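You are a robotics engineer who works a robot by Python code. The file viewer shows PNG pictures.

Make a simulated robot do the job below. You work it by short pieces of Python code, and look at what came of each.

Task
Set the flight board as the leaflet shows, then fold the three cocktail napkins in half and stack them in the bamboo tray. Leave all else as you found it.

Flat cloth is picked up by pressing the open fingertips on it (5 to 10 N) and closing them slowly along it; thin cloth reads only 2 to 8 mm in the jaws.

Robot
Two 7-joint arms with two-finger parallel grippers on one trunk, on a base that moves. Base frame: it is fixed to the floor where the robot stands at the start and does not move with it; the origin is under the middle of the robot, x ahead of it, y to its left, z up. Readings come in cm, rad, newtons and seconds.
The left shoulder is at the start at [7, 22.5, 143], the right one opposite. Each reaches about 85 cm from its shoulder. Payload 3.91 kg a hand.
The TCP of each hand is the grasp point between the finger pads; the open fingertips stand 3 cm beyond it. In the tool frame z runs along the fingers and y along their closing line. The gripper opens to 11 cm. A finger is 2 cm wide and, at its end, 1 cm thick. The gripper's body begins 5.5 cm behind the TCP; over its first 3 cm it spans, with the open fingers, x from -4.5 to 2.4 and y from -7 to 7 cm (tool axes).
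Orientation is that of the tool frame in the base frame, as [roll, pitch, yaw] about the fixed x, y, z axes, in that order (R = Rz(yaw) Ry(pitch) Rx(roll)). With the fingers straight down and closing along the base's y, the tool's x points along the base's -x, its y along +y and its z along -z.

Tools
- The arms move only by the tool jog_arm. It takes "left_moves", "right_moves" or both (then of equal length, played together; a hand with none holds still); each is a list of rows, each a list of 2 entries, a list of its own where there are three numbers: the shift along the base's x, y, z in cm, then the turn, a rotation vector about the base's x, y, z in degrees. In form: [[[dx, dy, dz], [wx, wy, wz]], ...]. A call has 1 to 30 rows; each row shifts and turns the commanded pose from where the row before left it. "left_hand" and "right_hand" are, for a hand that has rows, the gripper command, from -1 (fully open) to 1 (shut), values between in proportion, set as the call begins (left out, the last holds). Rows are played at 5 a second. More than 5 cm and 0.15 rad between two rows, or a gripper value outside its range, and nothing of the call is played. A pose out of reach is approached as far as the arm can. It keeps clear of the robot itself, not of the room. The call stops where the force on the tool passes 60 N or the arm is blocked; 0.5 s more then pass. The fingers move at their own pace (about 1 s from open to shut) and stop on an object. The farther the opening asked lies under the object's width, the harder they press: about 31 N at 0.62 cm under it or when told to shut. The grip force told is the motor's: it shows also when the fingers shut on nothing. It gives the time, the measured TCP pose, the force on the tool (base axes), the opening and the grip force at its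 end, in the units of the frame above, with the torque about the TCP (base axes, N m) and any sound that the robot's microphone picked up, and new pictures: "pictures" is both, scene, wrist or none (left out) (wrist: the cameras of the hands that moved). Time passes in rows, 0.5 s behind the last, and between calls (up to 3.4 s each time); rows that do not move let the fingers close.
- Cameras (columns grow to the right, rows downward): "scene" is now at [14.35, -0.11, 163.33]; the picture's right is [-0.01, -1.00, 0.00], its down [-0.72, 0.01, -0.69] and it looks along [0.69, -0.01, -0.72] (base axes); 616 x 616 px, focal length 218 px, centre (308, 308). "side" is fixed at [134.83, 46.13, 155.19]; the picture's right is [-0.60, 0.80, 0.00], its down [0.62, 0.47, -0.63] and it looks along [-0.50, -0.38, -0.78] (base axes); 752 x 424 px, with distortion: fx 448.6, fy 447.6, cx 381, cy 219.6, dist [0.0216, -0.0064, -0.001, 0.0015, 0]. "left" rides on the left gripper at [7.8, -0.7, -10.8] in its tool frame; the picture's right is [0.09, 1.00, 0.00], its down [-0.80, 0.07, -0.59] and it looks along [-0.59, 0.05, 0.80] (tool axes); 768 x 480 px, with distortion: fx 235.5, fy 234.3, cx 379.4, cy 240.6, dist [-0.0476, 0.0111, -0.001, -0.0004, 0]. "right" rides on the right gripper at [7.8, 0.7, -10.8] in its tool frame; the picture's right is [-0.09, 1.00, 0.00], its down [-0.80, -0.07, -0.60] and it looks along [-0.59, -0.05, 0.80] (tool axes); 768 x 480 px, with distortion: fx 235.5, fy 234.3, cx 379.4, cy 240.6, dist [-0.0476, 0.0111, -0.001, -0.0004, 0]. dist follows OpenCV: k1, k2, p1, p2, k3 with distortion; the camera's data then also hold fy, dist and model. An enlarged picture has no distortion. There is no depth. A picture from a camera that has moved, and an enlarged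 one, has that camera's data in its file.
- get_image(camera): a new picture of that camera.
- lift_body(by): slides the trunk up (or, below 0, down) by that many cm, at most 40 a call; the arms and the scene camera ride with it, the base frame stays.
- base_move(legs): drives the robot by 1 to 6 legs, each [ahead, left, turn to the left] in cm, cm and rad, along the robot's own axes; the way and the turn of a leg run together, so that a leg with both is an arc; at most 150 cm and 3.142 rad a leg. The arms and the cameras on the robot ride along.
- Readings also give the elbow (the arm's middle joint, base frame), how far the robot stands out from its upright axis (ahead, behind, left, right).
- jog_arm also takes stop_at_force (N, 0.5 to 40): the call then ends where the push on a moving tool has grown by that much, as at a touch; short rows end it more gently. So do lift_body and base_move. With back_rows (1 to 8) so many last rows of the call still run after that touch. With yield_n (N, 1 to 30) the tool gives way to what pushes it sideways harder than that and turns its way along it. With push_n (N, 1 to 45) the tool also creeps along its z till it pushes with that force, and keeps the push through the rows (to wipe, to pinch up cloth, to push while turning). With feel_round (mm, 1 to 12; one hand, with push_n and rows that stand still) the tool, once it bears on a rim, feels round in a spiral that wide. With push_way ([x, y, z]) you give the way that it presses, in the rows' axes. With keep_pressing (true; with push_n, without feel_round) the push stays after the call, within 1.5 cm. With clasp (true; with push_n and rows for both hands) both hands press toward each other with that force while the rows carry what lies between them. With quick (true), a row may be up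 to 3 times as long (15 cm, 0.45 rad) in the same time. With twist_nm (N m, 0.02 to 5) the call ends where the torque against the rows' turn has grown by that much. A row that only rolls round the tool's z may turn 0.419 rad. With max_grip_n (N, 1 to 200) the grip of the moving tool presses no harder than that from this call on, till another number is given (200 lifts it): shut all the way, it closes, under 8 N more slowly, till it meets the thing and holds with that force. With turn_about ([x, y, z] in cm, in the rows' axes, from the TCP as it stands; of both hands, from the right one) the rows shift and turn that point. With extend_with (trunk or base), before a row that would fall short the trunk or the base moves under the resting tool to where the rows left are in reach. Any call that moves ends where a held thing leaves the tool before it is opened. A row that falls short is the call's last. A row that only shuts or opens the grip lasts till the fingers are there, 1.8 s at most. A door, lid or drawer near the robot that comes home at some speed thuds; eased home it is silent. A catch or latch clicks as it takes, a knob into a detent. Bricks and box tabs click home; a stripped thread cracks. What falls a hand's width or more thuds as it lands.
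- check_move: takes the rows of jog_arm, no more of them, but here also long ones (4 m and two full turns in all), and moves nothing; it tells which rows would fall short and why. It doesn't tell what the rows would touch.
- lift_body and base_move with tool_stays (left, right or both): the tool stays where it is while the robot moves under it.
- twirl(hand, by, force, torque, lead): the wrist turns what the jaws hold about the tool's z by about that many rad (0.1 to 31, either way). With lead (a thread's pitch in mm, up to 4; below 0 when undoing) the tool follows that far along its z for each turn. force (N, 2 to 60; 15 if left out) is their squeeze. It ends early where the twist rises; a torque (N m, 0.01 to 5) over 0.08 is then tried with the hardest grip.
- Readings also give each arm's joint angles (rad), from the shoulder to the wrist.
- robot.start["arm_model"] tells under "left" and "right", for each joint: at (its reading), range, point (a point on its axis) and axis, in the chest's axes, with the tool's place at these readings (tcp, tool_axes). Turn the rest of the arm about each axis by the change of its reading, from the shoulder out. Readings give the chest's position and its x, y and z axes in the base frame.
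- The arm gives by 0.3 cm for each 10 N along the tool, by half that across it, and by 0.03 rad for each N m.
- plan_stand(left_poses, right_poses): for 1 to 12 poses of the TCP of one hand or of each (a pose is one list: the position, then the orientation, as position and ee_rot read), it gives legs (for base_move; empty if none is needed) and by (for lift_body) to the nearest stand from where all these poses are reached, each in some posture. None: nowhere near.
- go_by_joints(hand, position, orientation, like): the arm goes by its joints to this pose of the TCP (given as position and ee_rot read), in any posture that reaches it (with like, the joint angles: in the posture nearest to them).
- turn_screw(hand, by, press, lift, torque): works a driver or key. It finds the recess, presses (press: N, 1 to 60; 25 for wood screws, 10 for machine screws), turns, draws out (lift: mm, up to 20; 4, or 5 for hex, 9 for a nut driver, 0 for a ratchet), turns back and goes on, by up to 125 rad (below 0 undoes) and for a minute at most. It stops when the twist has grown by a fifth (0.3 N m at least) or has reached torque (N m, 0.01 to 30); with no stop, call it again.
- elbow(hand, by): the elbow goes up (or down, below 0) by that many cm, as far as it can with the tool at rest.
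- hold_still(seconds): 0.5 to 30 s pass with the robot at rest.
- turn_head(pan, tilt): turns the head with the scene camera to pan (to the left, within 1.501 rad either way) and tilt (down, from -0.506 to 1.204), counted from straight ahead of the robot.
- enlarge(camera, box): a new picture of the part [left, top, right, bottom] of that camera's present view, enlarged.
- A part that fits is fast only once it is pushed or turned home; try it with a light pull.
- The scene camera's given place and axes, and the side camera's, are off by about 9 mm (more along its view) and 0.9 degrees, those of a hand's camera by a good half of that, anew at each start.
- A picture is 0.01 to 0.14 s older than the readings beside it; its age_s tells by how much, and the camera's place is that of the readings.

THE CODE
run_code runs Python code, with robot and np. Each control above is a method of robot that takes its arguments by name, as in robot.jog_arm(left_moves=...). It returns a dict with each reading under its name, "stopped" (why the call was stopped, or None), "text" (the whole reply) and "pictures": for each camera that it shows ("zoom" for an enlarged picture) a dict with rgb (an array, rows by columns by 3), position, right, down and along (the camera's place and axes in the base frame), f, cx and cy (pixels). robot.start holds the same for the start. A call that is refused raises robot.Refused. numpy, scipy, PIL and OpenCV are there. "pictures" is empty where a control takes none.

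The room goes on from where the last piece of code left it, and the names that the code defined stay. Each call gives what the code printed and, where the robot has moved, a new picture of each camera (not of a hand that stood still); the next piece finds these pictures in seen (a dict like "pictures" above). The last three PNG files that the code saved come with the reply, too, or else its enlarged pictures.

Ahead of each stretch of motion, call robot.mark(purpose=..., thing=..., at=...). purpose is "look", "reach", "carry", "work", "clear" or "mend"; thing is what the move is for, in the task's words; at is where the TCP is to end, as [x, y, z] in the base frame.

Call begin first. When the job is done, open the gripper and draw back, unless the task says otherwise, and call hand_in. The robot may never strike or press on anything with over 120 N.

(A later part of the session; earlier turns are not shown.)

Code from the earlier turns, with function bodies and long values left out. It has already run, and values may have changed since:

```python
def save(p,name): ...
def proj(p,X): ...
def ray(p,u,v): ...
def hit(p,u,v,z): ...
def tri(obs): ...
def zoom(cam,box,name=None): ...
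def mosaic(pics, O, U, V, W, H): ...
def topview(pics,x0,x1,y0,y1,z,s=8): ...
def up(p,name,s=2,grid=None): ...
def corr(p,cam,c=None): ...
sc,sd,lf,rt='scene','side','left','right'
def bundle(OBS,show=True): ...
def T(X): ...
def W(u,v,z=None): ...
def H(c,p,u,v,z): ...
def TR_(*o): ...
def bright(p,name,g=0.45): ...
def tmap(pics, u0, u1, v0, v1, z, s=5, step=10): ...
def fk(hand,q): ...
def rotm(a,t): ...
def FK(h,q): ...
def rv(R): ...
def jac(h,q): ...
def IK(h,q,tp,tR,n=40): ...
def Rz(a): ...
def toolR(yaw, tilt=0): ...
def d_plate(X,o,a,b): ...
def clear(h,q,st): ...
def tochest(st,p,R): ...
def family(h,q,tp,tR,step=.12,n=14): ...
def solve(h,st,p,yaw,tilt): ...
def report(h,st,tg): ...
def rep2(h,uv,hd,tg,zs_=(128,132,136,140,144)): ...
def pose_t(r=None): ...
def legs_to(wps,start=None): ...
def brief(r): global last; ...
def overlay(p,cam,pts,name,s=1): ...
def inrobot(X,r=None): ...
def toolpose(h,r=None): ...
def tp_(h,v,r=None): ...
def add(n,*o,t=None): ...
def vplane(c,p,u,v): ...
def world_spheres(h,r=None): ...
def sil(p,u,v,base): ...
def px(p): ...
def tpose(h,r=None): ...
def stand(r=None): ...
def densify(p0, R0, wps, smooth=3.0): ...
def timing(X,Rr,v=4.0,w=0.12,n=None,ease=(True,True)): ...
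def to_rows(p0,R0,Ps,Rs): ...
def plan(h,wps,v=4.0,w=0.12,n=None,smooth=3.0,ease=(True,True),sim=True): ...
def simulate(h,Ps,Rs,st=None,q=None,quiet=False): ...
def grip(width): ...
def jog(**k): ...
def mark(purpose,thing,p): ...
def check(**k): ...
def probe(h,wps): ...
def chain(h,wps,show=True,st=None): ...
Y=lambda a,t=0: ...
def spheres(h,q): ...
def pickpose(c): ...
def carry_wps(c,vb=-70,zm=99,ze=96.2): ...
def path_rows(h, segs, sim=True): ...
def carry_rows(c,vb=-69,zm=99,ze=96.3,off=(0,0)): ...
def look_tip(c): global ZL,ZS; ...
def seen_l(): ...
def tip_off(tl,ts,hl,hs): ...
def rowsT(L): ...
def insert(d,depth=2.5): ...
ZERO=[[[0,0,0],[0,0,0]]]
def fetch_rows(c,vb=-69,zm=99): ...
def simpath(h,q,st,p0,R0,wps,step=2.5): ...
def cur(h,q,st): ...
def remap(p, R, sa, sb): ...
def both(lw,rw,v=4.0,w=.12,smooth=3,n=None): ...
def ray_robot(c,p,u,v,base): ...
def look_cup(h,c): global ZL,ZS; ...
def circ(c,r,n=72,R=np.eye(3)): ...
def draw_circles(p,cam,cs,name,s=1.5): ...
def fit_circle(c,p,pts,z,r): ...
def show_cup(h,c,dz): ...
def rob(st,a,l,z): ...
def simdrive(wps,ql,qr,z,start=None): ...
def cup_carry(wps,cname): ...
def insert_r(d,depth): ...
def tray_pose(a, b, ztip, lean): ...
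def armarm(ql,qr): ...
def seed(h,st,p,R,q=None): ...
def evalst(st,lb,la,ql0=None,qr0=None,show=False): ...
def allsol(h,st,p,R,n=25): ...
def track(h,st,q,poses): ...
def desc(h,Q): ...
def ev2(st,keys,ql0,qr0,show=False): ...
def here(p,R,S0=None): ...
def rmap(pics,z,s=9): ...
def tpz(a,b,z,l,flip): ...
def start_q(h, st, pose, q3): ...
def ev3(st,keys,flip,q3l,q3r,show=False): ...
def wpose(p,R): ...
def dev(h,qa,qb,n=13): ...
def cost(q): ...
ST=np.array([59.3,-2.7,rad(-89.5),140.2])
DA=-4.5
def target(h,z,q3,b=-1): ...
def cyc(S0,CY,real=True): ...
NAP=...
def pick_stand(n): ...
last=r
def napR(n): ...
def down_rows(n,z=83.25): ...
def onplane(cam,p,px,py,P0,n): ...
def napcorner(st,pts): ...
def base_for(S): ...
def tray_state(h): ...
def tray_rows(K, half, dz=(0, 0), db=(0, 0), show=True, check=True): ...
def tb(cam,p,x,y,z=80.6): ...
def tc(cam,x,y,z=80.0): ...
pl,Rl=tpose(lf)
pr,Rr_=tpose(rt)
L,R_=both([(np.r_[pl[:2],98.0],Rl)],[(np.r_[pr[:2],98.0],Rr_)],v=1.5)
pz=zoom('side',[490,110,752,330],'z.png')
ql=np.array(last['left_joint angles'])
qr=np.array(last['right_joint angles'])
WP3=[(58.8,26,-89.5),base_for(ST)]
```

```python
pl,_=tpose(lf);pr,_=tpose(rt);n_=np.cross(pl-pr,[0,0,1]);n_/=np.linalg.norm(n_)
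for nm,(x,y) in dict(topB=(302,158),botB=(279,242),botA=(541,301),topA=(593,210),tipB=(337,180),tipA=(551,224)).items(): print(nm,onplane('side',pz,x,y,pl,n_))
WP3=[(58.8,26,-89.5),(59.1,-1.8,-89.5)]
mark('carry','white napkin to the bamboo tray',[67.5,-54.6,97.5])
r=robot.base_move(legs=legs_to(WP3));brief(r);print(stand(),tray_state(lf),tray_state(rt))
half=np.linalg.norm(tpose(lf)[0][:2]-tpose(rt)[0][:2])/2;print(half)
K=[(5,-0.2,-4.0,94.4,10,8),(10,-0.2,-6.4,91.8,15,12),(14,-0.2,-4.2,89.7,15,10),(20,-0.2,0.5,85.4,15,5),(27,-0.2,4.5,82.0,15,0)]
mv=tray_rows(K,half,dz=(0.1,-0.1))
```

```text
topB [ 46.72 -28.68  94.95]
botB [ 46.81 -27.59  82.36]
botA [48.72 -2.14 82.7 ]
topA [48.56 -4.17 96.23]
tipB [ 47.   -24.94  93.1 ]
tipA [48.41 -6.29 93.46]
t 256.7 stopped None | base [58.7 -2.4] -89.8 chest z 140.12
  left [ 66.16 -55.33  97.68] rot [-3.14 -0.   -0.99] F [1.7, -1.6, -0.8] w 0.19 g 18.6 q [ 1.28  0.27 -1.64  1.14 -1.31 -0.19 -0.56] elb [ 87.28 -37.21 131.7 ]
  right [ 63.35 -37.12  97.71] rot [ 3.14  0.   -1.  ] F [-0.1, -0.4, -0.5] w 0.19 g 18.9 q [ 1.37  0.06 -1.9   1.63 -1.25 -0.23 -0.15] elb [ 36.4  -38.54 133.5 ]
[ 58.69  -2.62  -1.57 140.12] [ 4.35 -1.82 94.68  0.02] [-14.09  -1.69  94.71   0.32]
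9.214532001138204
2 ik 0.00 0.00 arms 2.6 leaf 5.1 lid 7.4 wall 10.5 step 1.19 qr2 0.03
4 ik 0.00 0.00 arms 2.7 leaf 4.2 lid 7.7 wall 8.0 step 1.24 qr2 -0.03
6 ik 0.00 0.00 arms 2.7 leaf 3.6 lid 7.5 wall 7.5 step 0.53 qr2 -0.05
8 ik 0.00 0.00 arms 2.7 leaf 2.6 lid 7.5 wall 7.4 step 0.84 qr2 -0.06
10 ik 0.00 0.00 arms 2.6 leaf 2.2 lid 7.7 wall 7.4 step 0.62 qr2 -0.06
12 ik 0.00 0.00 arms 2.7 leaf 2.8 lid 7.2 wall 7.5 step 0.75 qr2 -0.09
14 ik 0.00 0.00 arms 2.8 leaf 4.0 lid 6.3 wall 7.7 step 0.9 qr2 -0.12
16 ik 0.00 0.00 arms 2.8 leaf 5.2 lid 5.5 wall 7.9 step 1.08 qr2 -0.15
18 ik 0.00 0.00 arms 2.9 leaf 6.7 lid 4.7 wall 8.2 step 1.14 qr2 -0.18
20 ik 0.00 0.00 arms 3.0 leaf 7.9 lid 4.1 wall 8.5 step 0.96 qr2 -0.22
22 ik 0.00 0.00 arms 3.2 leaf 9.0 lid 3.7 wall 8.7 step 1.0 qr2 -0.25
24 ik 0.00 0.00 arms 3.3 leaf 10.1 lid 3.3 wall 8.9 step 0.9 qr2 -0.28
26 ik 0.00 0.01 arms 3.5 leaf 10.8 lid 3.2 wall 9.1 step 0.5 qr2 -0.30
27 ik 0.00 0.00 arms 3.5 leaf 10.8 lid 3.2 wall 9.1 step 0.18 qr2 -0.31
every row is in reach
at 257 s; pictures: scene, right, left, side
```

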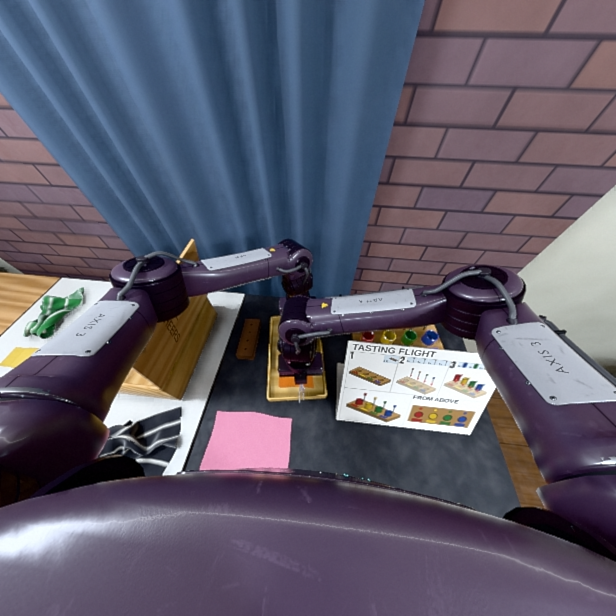

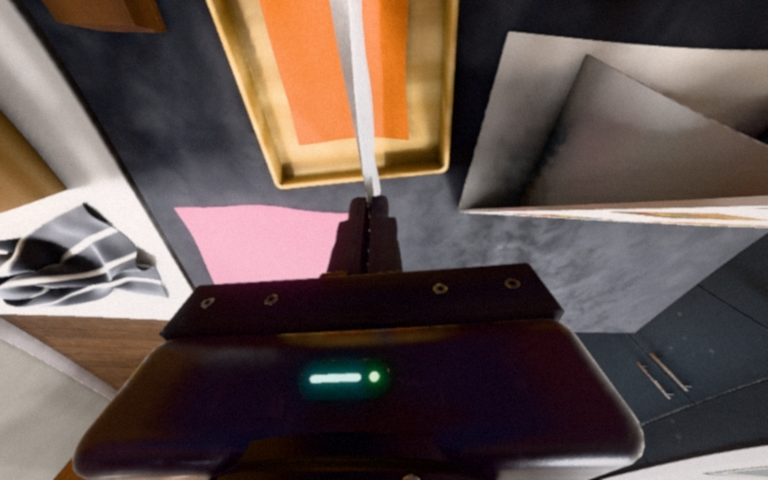

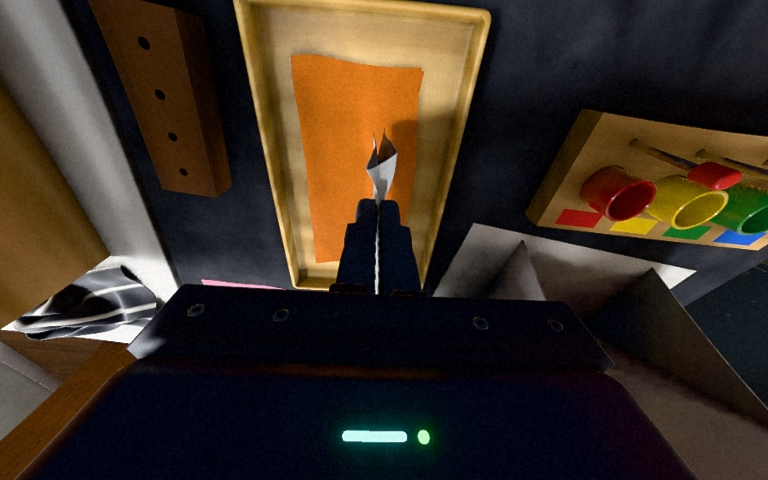

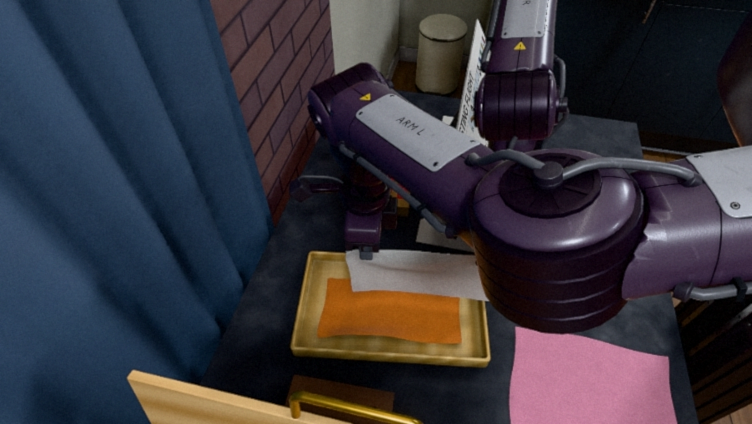

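```python
mark('carry','white napkin onto the stack in the bamboo tray',tpz(9.0,4.5,82.1,15,True)[0])
r=jog(**mv)
print(tray_state(lf),tray_state(rt))
```

```text
t 263.0 stopped None | base [58.7 -2.4] -89.8 chest z 140.22
  left [ 73.99 -58.98  84.91] rot [ 2.88 -0.   -0.99] F [-0.6, -0.5, -0.7] w 0.19 g 18.3 q [ 1.06  0.32 -1.68  0.71 -0.89  0.1  -1.03] elb [ 88.81 -34.28 125.8 ]
  right [ 70.23 -40.96  84.84] rot [ 3.14  0.   -0.99] F [-0.8, -0.7, 0.8] w 0.19 g 18.8 q [ 1.07 -0.29 -2.03  0.86 -1.04 -0.17 -0.52] elb [ 46.49 -33.63 126.  ]
  + left joints allow a turn about the tool's z of [2.618, -5.934]
  + right joints allow a turn about the tool's z of [3.665, -0.524]
[ 9.21  4.54 82.01 15.1 ] [-9.19  4.49 81.84  0.21]
at 263 s; pictures: scene, right, left, side
```

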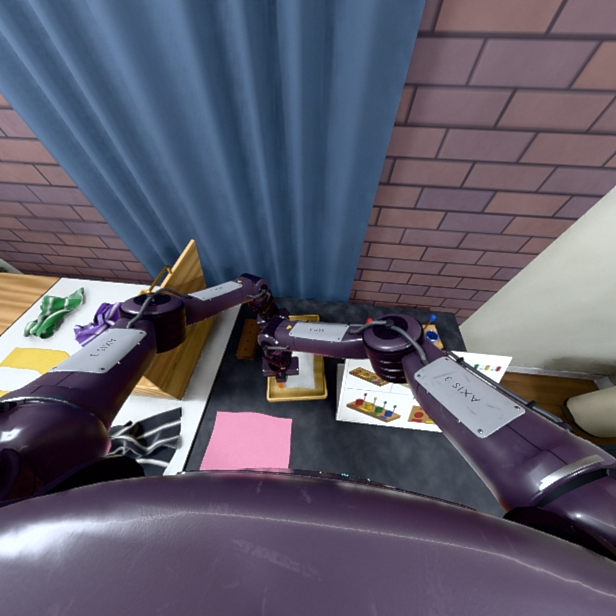

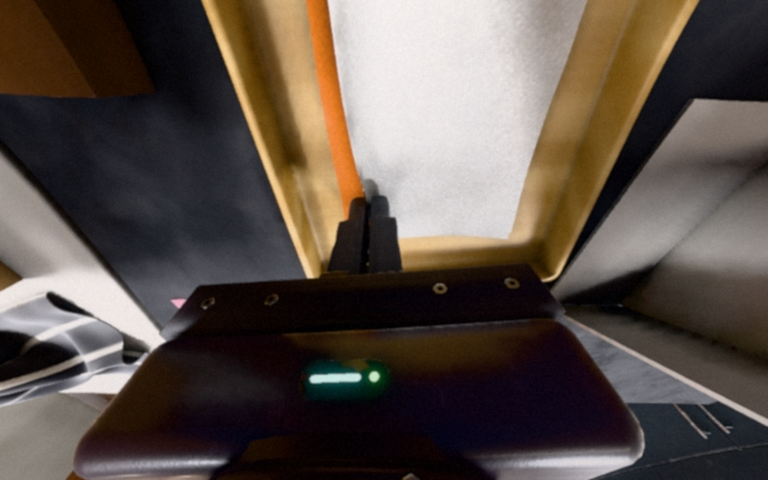

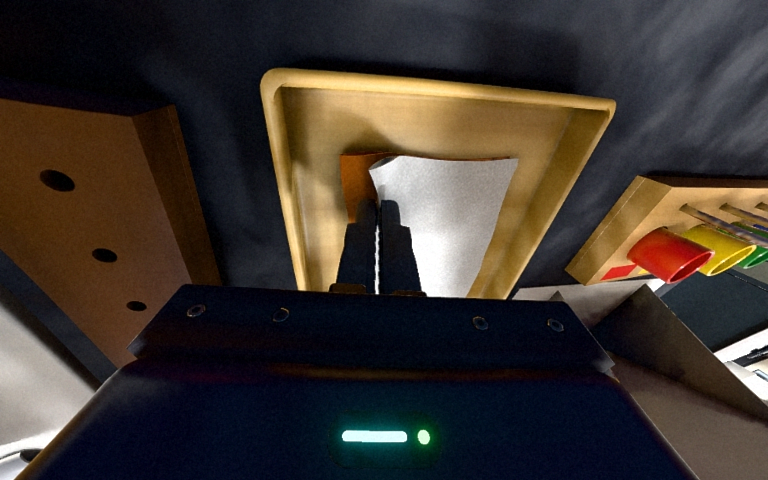

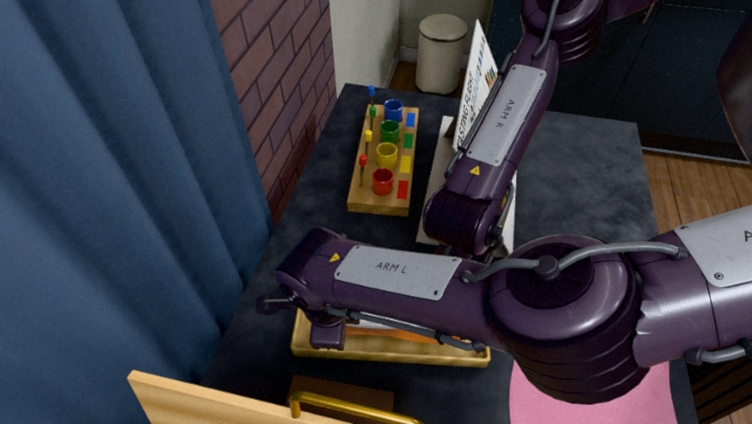

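```python
mark('clear','white napkin',tpz(9.15+DA,-1,88,0,True)[0])
r=jog(left_moves=ZERO,right_moves=ZERO,left_hand=grip(5.0),right_hand=grip(5.0))
```

```text
t 264.2 stopped None | base [58.7 -2.4] -89.8 chest z 140.22
  left [ 74.01 -58.96  84.95] rot [ 2.88  0.   -0.99] F [-0.4, 0.4, -0.1] w 5.06 g 0.1 q [ 1.06  0.32 -1.67  0.71 -0.89  0.11 -1.03] elb [ 88.81 -34.28 125.8 ]
  right [ 70.23 -40.96  84.76] rot [-3.14  0.01 -0.99] F [-1.1, 0.0, 1.2] w 5.02 g 0.1 q [ 1.07 -0.29 -2.03  0.86 -1.03 -0.17 -0.52] elb [ 46.49 -33.63 126.  ]
  + left_mean force [-0.27, -0.05, -0.53]
  + right_mean force [-0.83, -0.55, 1.0]
  + left joints allow a turn about the tool's z of [2.618, -5.934]
  + right joints allow a turn about the tool's z of [3.665, -0.524]
at 264 s; pictures: scene, right, left, side
```

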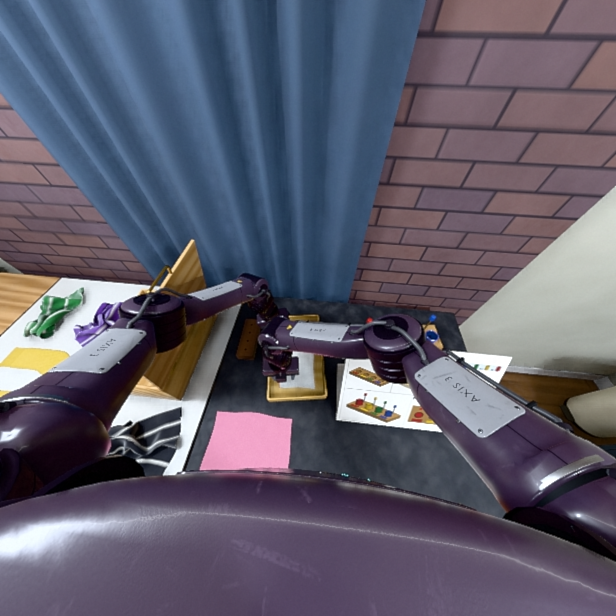

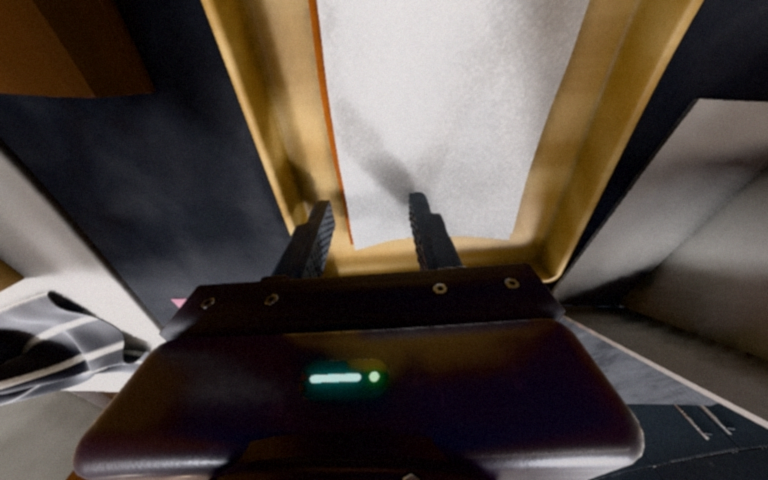

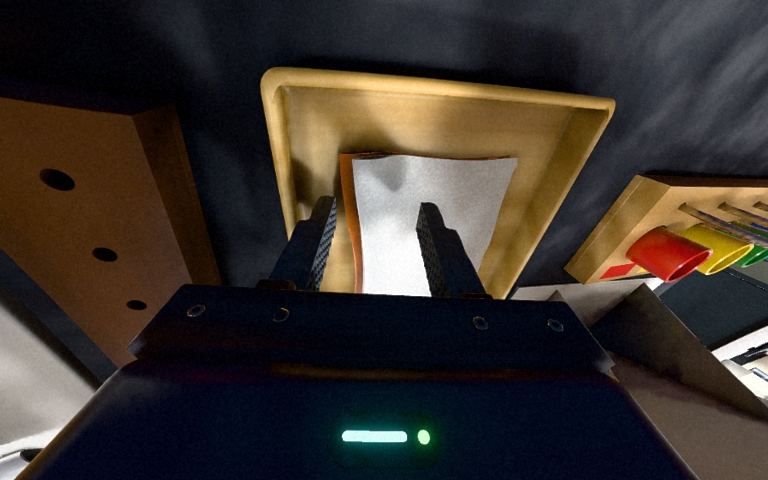

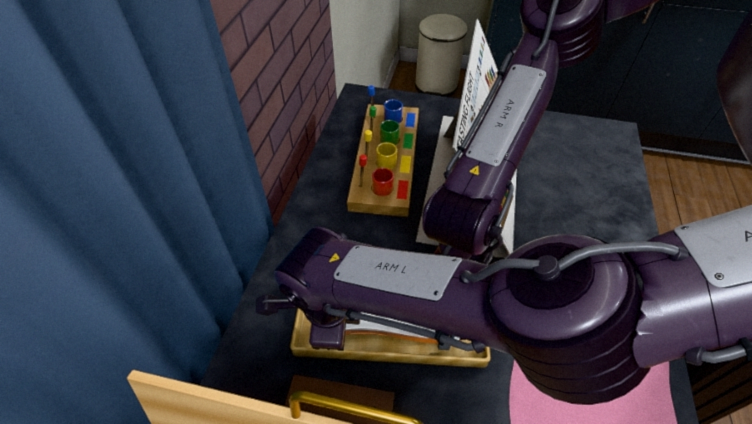

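```python
K=[(4,-0.3,4.0,85.5,10,0),(10,DA,-1,88,0,0)]
mv=tray_rows(K,9.25)
r=jog(**mv)
ql=np.array(last['left_joint angles']);qr=np.array(last['right_joint angles'])
# stand that brings the hands as they are over the pink napkin's midline
def stand_over(n):
    B,A=NAP[n];pl,pr=tpose(lf)[0][:2],tpose(rt)[0][:2];b=pose_t()
    dth=np.arctan2(*(B-A)[::-1])-np.arctan2(*(pl-pr)[::-1])
    xy=(B+A)/2+Rz(dth)[:2,:2]@(b[:2]-(pl+pr)/2);return (float(xy[0]),float(xy[1]),float(np.degrees(b[2]+dth)))
Sp=stand_over('pink');print(Sp)
WPp=[(59.0,25,-89.8),Sp]
print(simdrive(WPp,ql,qr,140.15))
```

```text
2 ik 0.00 0.00 arms 3.3 leaf 10.7 lid 2.8 wall 8.9 step 1.04 qr2 -0.26
4 ik 0.00 0.00 arms 3.1 leaf 10.2 lid 3.1 wall 8.9 step 0.93 qr2 -0.21
6 ik 0.00 0.00 arms 2.9 leaf 8.5 lid 4.2 wall 9.6 step 1.47 qr2 -0.14
8 ik 0.00 0.00 arms 2.7 leaf 6.0 lid 5.8 wall 11.1 step 1.64 qr2 -0.03
10 ik 0.00 0.00 arms 2.7 leaf 4.8 lid 6.9 wall 11.8 step 0.48 qr2 0.02
every row is in reach
t 267.2 stopped None | base [58.7 -2.4] -89.8 chest z 140.22
  left [ 67.   -55.61  90.98] rot [-3.14 -0.01 -0.99] F [1.6, -0.8, -0.5] w 5.06 g 0.1 q [ 1.17  0.21 -1.68  0.96 -1.18 -0.21 -0.69] elb [ 85.69 -36.39 128.5 ]
  right [ 64.03 -37.32  91.1 ] rot [-3.14 -0.   -0.99] F [1.4, -0.4, -0.3] w 5.02 g 0.0 q [ 1.21  0.02 -1.94  1.45 -1.15 -0.32 -0.3 ] elb [ 37.5  -37.06 128.9 ]
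  + left joints allow a turn about the tool's z of [2.793, -5.585]
  + right joints allow a turn about the tool's z of [3.491, -3.142]
(78.54395241474955, 28.168031265125748, -99.16740149981284)
{'leaf': 5.3, 'lid': 6.6, 'wall': 13.4, 'leg': 0.3, 'col': 4.0, 'cupboard': 99.0}
[[-27.42, 0.39, -0.0004], [-4.69, 19.26, -0.1635]]
at 267 s; pictures: scene, right, left, side
```

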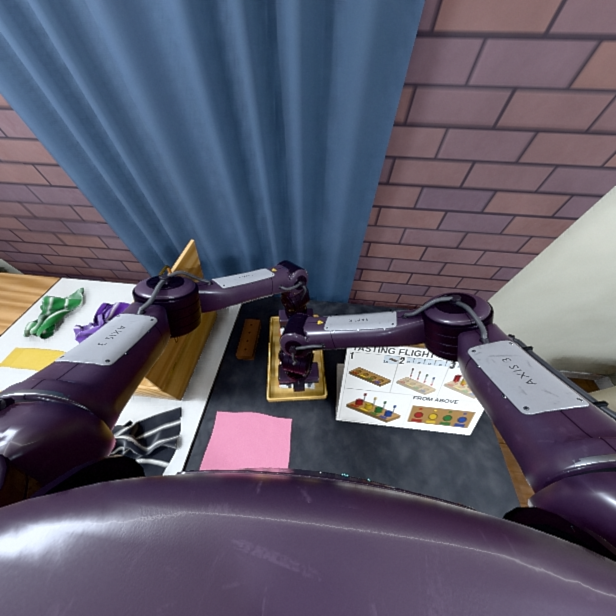

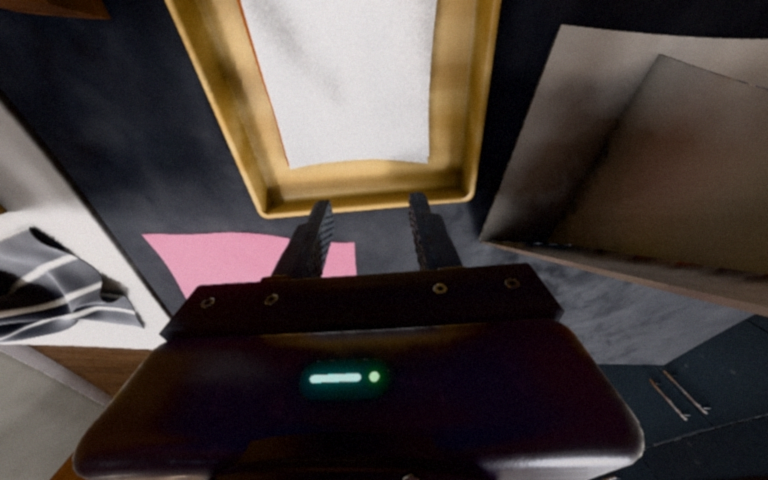

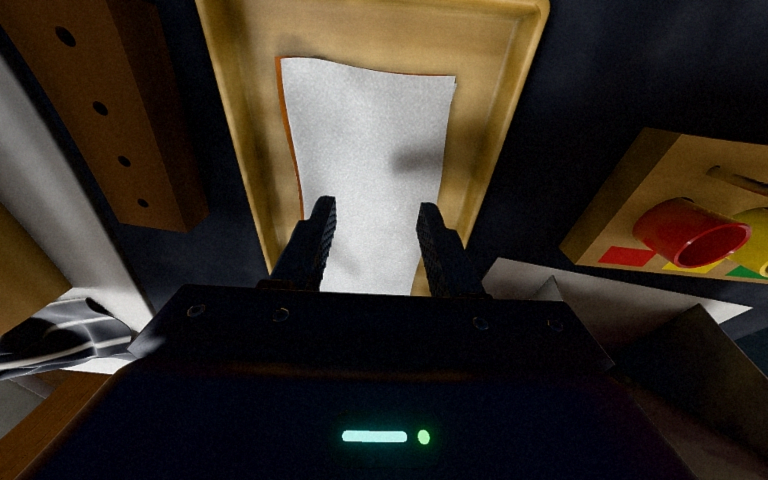

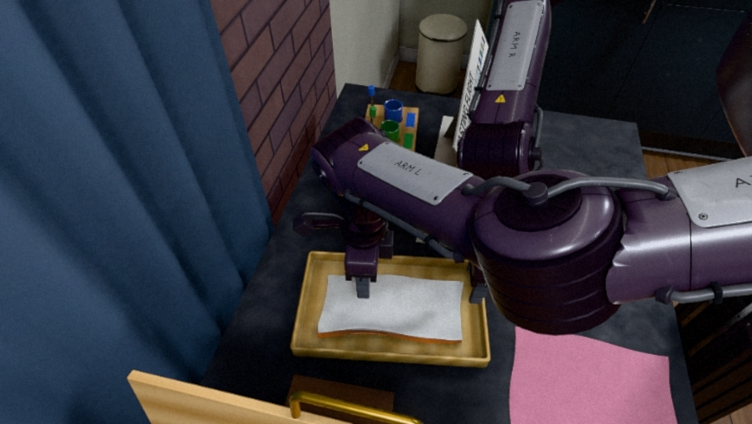

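```python
mark('reach','pink napkin',np.r_[NAP['pink'][0],83.25])
WPp=[(59.0,25.5,-89.8),(78.5,28.7,-99.2)]
r=robot.base_move(legs=legs_to(WPp));brief(r);print(stand())
```

```text
t 271.0 stopped None | base [78.4 28.4] -99.2 chest z 140.22
  left [ 78.11 -25.12  90.99] rot [-3.14 -0.01 -1.15] F [-1.1, -1.4, -1.6] w 5.06 g 0.0 q [ 1.17  0.21 -1.68  0.96 -1.18 -0.21 -0.69] elb [ 99.6  -9.2 128.5]
  right [78.18 -6.58 91.12] rot [-3.14 -0.   -1.16] F [-0.7, -1.2, -0.4] w 5.02 g 0.1 q [ 1.21  0.02 -1.94  1.45 -1.16 -0.32 -0.3 ] elb [ 51.98  -2.02 128.9 ]
[ 78.62  28.34  -1.73 140.22]
at 271 s; pictures: scene, right, left, side
```

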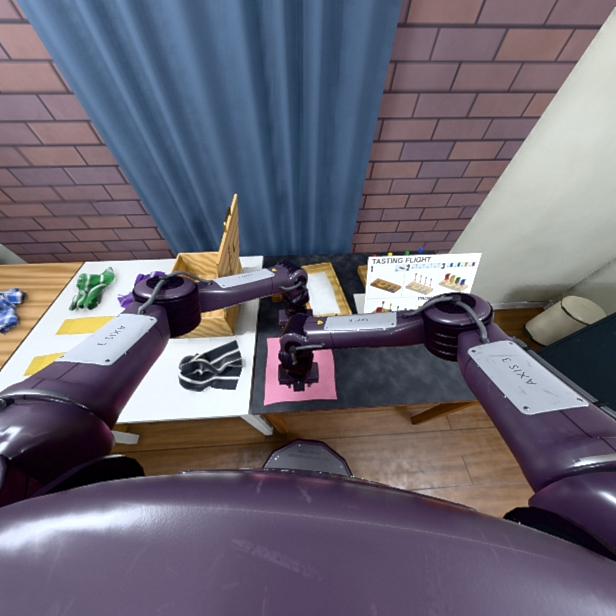

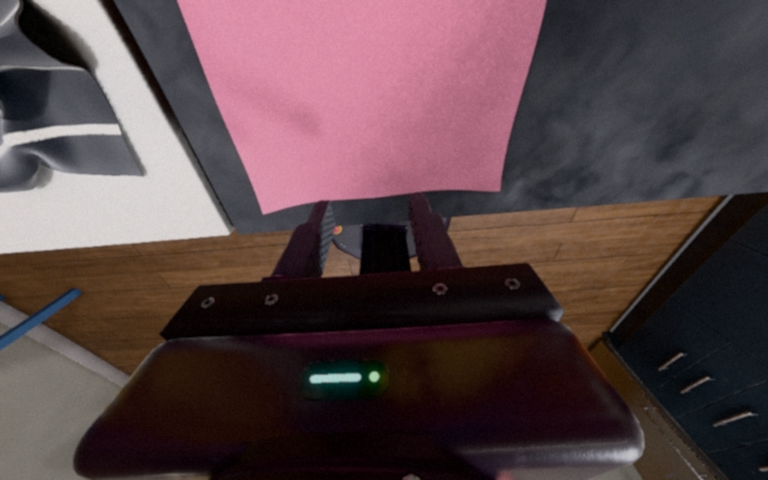

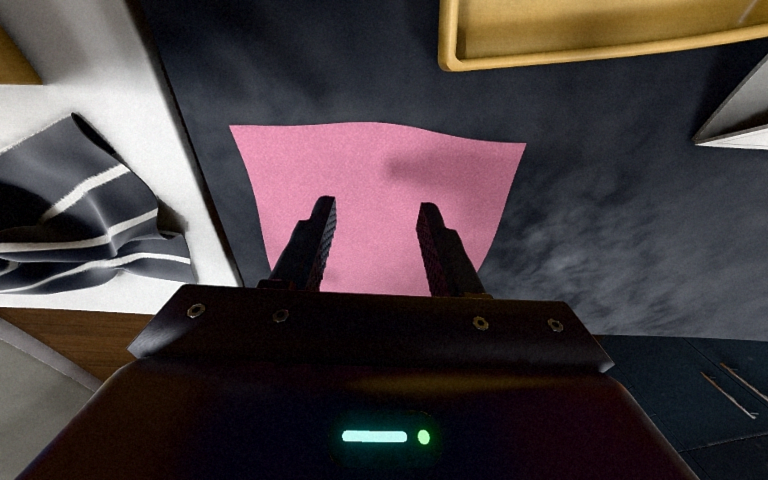

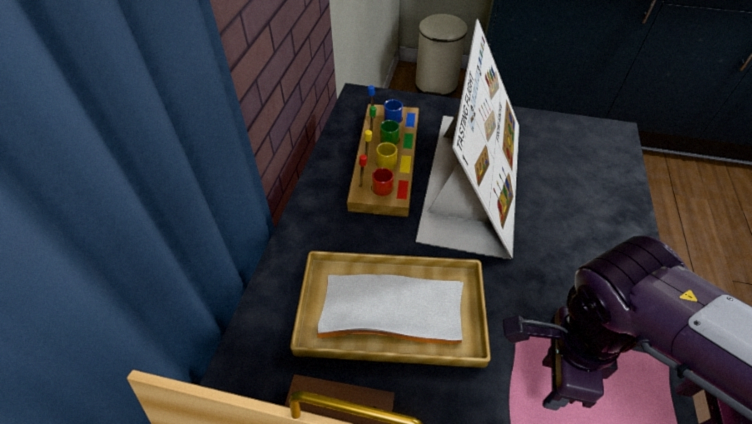

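```python
c=[tc('left',229,126),tc('left',526,143),tc('right',262,214),tc('right',500,191)]
mb,ma=(c[0]+c[1])/2,(c[2]+c[3])/2
bm,fm=tc('left',376,122),tc('right',374,197)
print(c,mb,ma,bm,fm)
vB,vA=bm[1]+3.8,fm[1]-3.05
NAP['pink']=tuple(np.array([np.interp(v,[mb[1],ma[1]],[mb[0],ma[0]]),v]) for v in (vB,vA));print(NAP['pink'])
assert 18.2<vA-vB<18.9 and abs(NAP['pink'][0][0]-78.05)<.6 and abs(NAP['pink'][1][0]-78.1)<.6
mark('reach','pink napkin',np.r_[NAP['pink'][0],83.25])
L,R_=down_rows('pink')
r=jog(left_moves=L,right_moves=R_)
r=jog(left_moves=ZERO*5,right_moves=ZERO*5,push_n=9)
```

```text
[array([ 90.54, -28.24]), array([ 65.66, -28.6 ]), array([90.57, -2.92]), array([65.65, -3.22])] [ 78.1  -28.42] [78.11 -3.07] [ 78.53 -29.24] [78.42 -3.72]
(array([ 78.1 , -25.44]), array([78.11, -6.77]))
left 6 rows; ik err 0.00 clear leaflet/lid/wall [20.37  9.34 41.86] end [20.37 12.76 41.86] q end [ 1.04 -0.   -1.77  0.51 -1.02 -0.1  -0.88]
right 6 rows; ik err 0.00 clear leaflet/lid/wall [30.3  23.36 60.53] end [30.3  24.79 60.53] q end [ 1.07 -0.06 -2.04  1.18 -0.98 -0.3  -0.47]
t 273.3 stopped None | base [78.4 28.4] -99.2 chest z 140.22
  left [ 78.06 -25.45  83.24] rot [-3.14 -0.01 -1.15] F [0.4, -1.8, -1.5] w 5.06 g 0.1 q [ 1.05  0.03 -1.76  0.57 -1.02 -0.13 -0.86] elb [ 94.4   -6.87 124.9 ]
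  right [77.99 -6.77 83.26] rot [ 3.14  0.   -1.15] F [-0.2, -0.7, -0.8] w 5.02 g 0.2 q [ 1.07 -0.06 -2.04  1.19 -0.99 -0.32 -0.47] elb [ 54.37  -0.35 125.1 ]
  + left joints allow a turn about the tool's z of [2.793, -5.76]
  + right joints allow a turn about the tool's z of [5.934, -2.967]
t 274.4 stopped None | base [78.4 28.4] -99.2 chest z 140.22
  left [ 77.99 -25.49  83.14] rot [ 3.14 -0.   -1.15] F [2.2, 0.4, 7.0] w 5.02 g 0.0 q [ 1.04  0.01 -1.76  0.52 -1.01 -0.11 -0.88] elb [ 93.81  -6.72 124.8 ]
  right [77.97 -6.8  83.11] rot [ 3.14  0.   -1.15] F [-2.3, -1.3, 11.0] w 5.02 g 0.1 q [ 1.07 -0.06 -2.04  1.17 -0.98 -0.3  -0.48] elb [ 54.55  -0.21 125.  ]
  + left_mean force [2.12, 0.5, 8.09]
  + right_mean force [-1.61, -1.57, 8.34]
  + left joints allow a turn about the tool's z of [2.793, -5.76]
  + right joints allow a turn about the tool's z of [5.934, -2.967]
at 274 s; pictures: scene, right, left, side
```

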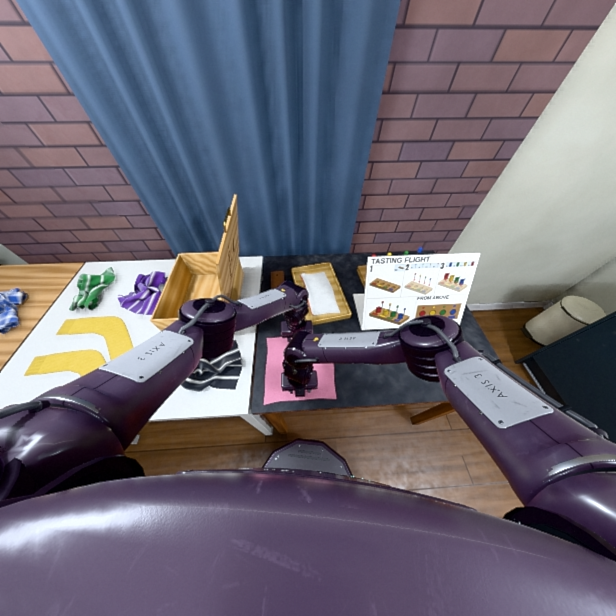

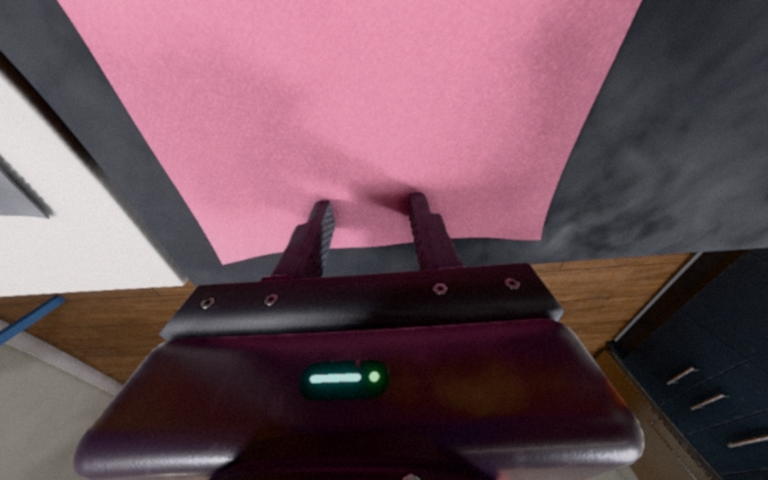

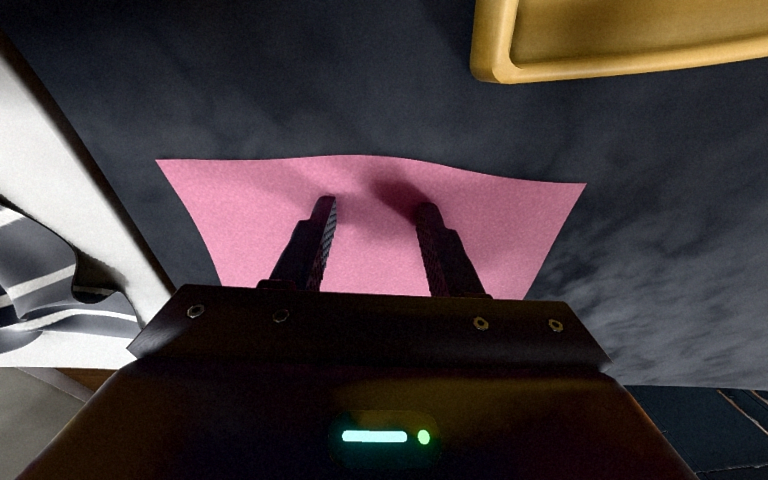

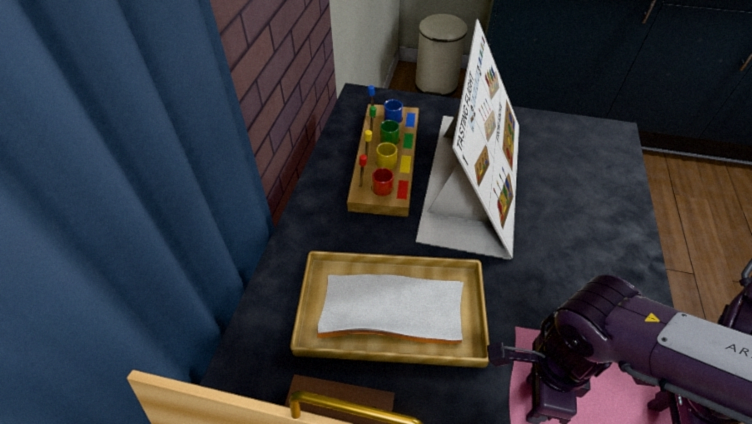

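```python
r=jog(left_moves=ZERO*8,right_moves=ZERO*8,push_n=9,left_hand=1,right_hand=1,max_grip_n=7.5)
```

```text
t 280.9 stopped None | base [78.4 28.4] -99.2 chest z 140.22
  left [ 77.9  -25.53  83.15] rot [ 3.14 -0.   -1.15] F [0.8, -0.7, 8.1] w 0.22 g 7.2 q [ 1.04  0.01 -1.76  0.53 -1.01 -0.11 -0.88] elb [ 93.91  -6.76 124.8 ]
  right [77.99 -6.82 83.11] rot [-3.14  0.   -1.15] F [-0.1, 0.0, 10.0] w 0.22 g 6.6 q [ 1.06 -0.06 -2.04  1.17 -0.98 -0.31 -0.47] elb [ 54.55  -0.21 125.  ]
  + left_mean force [0.71, -0.75, 8.99]
  + right_mean force [0.3, -0.32, 9.26]
  + left joints allow a turn about the tool's z of [2.793, -5.76]
  + right joints allow a turn about the tool's z of [5.934, -2.967]
at 281 s; pictures: scene, right, left, side
```

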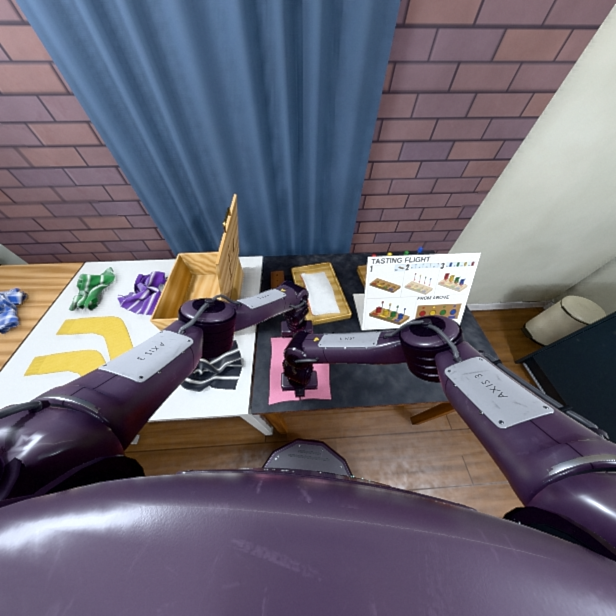

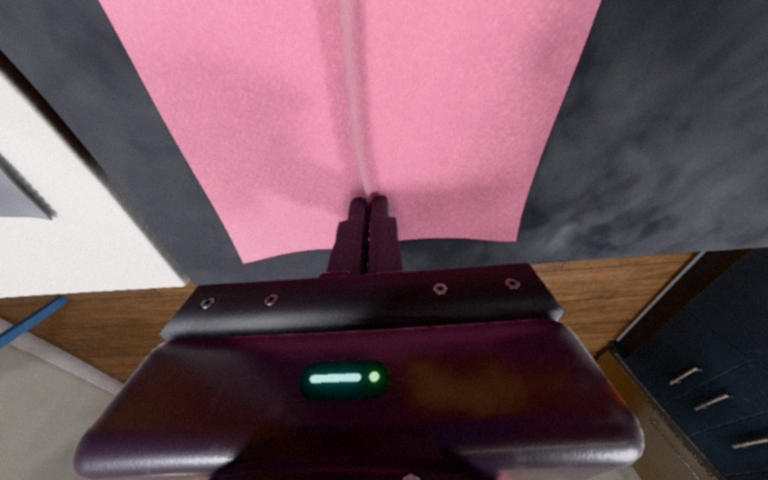

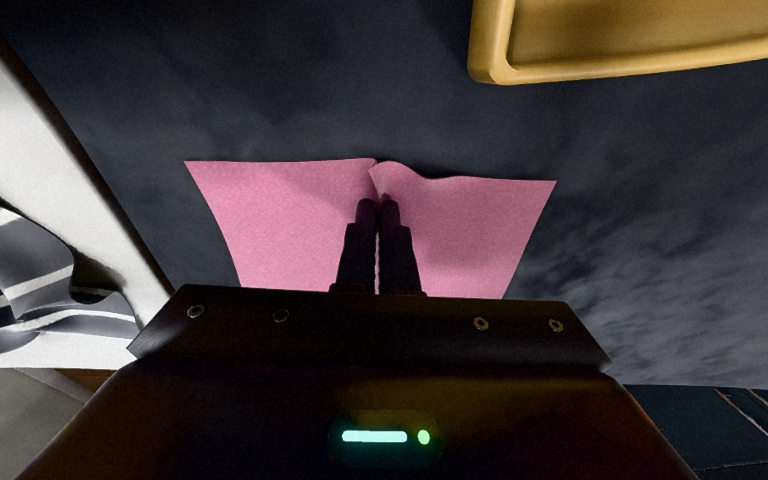

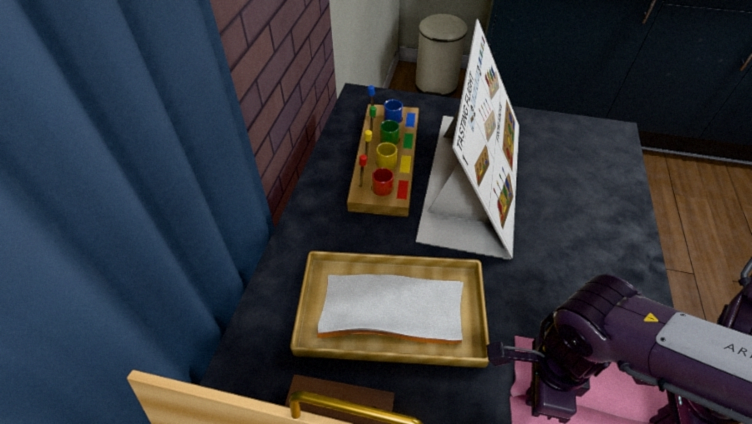

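```python
pl,Rl=tpose(lf);pr,Rr_=tpose(rt)
mark('work','pink napkin',np.r_[pl[:2],97.7])
L,R_=both([(np.r_[pl[:2],98.0],Rl)],[(np.r_[pr[:2],98.0],Rr_)],v=1.5)
r=jog(left_moves=L,right_moves=R_,max_grip_n=20)
ql=np.array(last['left_joint angles']);qr=np.array(last['right_joint angles'])
WP4=[(59.6,25,-89.5),(59.3,-1.7,-89.5)]
print(WP4,simdrive(WP4,ql,qr,140.15))
```

```text
left 13 rows; ik err 0.00 clear leaflet/lid/wall [20.25  8.74 41.79] end [23.87  8.93 41.79] q end [ 1.27  0.27 -1.61  1.09 -1.33 -0.2  -0.61]
right 13 rows; ik err 0.01 clear leaflet/lid/wall [30.26 22.61 60.48] end [35.02 22.64 60.48] q end [ 1.31  0.06 -1.82  1.58 -1.3  -0.26 -0.21]
t 284.6 stopped None | base [78.4 28.4] -99.2 chest z 140.12
  left [ 78.   -25.48  97.59] rot [-3.14 -0.   -1.15] F [0.8, -0.4, -1.2] w 0.19 g 18.2 q [ 1.26  0.28 -1.6   1.12 -1.33 -0.22 -0.6 ] elb [101.48 -10.15 131.2 ]
  right [77.95 -6.83 97.67] rot [ 3.14  0.   -1.15] F [-0.4, -2.2, -0.9] w 0.19 g 18.3 q [ 1.36  0.05 -1.88  1.61 -1.26 -0.23 -0.17] elb [ 50.97  -3.31 133.2 ]
  + left joints allow a turn about the tool's z of [2.967, -3.665]
  + right joints allow a turn about the tool's z of [3.316, -3.142]
{'leaf': 7.3, 'lid': 5.9, 'wall': 12.8, 'leg': -0.3, 'col': 3.6, 'cupboard': 99.0}
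[(59.6, 25, -89.5), (59.3, -1.7, -89.5)] [[4.86, -18.56, 0.1689], [26.7, -0.53, 0.0]]
at 285 s; pictures: scene, right, left, side
```

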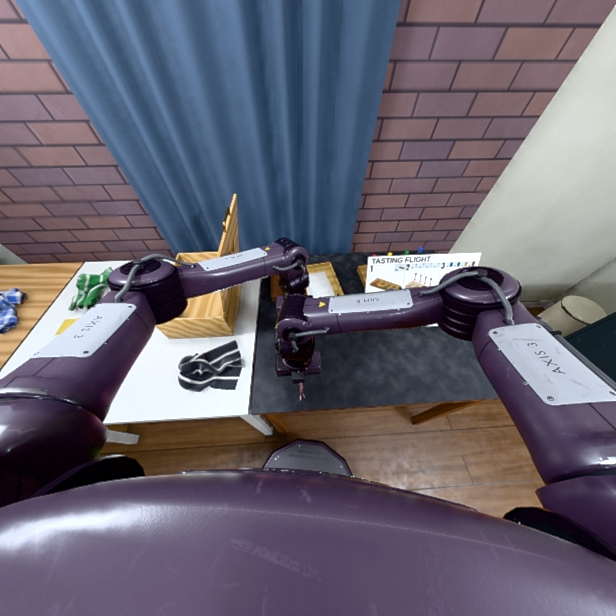

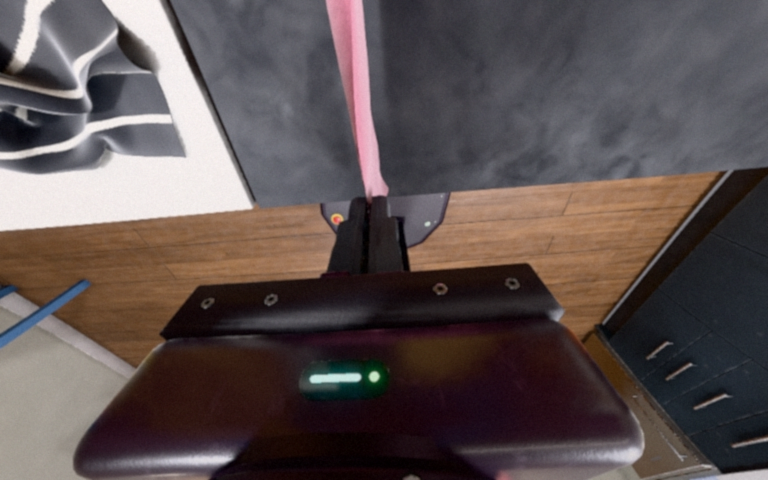

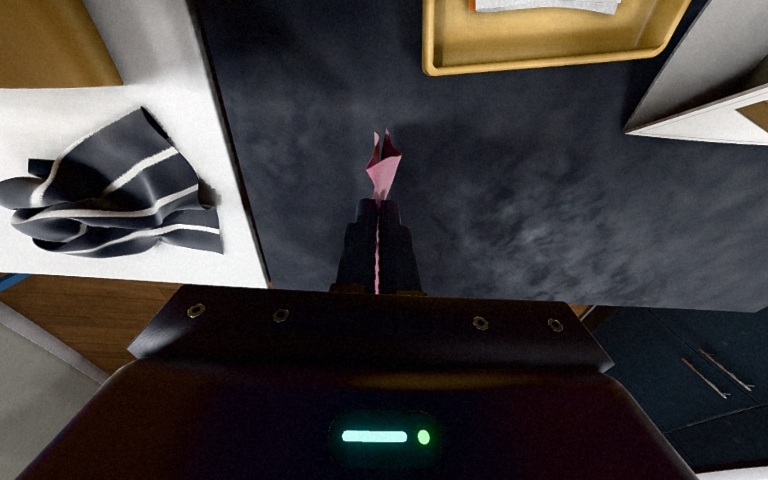

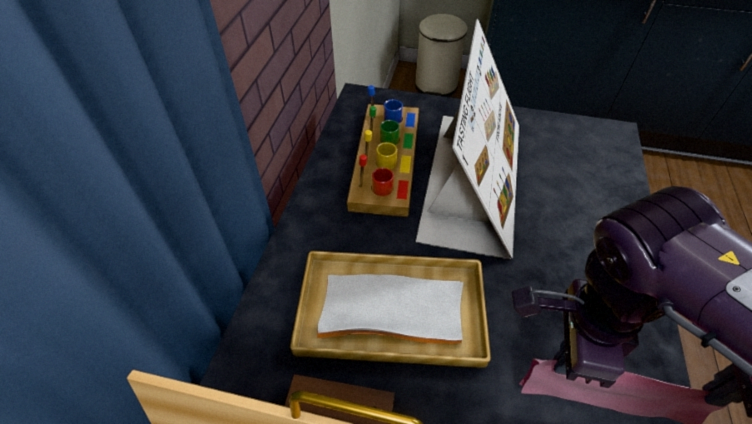

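```python
mark('carry','pink napkin to the bamboo tray',[67.3,-54.8,97.6])
r=robot.base_move(legs=legs_to(WP4));brief(r);print(stand(),tray_state(lf),tray_state(rt))
half=np.linalg.norm(tpose(lf)[0][:2]-tpose(rt)[0][:2])/2;print(half)
K=[(5,-0.15,-4.0,94.5,10,8),(10,-0.15,-6.3,92.0,15,12),(14,-0.15,-4.1,89.9,15,10),(20,-0.15,0.6,85.6,15,5),(27,-0.15,4.6,82.25,15,0)]
mv=tray_rows(K,half,dz=(0.1,-0.1))
```

```text
t 288.2 stopped None | base [59.  -1.1] -89.7 chest z 140.12
  left [ 67.42 -54.98  97.55] rot [-3.14 -0.   -0.98] F [1.0, -0.4, -1.4] w 0.19 g 18.4 q [ 1.26  0.29 -1.6   1.13 -1.33 -0.23 -0.59] elb [ 88.3  -35.92 131.2 ]
  right [ 64.34 -36.55  97.68] rot [-3.14  0.   -0.99] F [-0.7, -0.6, -0.1] w 0.19 g 17.9 q [ 1.36  0.05 -1.88  1.61 -1.26 -0.23 -0.16] elb [ 37.21 -37.47 133.2 ]
[ 58.99  -2.13  -1.57 140.12] [ 4.21 -0.51 94.55 -0.21] [-14.49  -0.61  94.68  -0.09]
9.341161598002682
2 ik 0.00 0.00 arms 2.9 leaf 5.8 lid 6.7 wall 10.7 step 1.37 qr2 0.02
4 ik 0.00 0.00 arms 2.9 leaf 4.4 lid 7.8 wall 7.9 step 1.46 qr2 -0.02
6 ik 0.00 0.01 arms 2.8 leaf 3.5 lid 7.9 wall 7.3 step 0.56 qr2 -0.04
8 ik 0.00 0.00 arms 2.7 leaf 2.7 lid 7.9 wall 7.2 step 0.8 qr2 -0.04
10 ik 0.00 0.00 arms 2.5 leaf 2.3 lid 8.2 wall 7.2 step 0.61 qr2 -0.05
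12 ik 0.00 0.00 arms 2.5 leaf 2.9 lid 7.7 wall 7.3 step 0.75 qr2 -0.07
14 ik 0.00 0.00 arms 2.8 leaf 4.1 lid 6.8 wall 7.6 step 0.9 qr2 -0.10
16 ik 0.00 0.00 arms 3.1 leaf 5.3 lid 6.0 wall 7.8 step 1.08 qr2 -0.14
18 ik 0.00 0.00 arms 3.2 leaf 6.7 lid 5.2 wall 8.1 step 1.14 qr2 -0.17
20 ik 0.00 0.00 arms 3.3 leaf 8.0 lid 4.6 wall 8.3 step 0.96 qr2 -0.21
22 ik 0.00 0.00 arms 3.4 leaf 9.1 lid 4.2 wall 8.5 step 1.0 qr2 -0.24
24 ik 0.00 0.00 arms 3.6 leaf 10.1 lid 3.9 wall 8.8 step 0.9 qr2 -0.27
26 ik 0.00 0.01 arms 3.7 leaf 10.8 lid 3.8 wall 8.9 step 0.49 qr2 -0.29
27 ik 0.00 0.00 arms 3.7 leaf 10.9 lid 3.8 wall 8.9 step 0.18 qr2 -0.29
every row is in reach
at 288 s; pictures: scene, right, left, side
```

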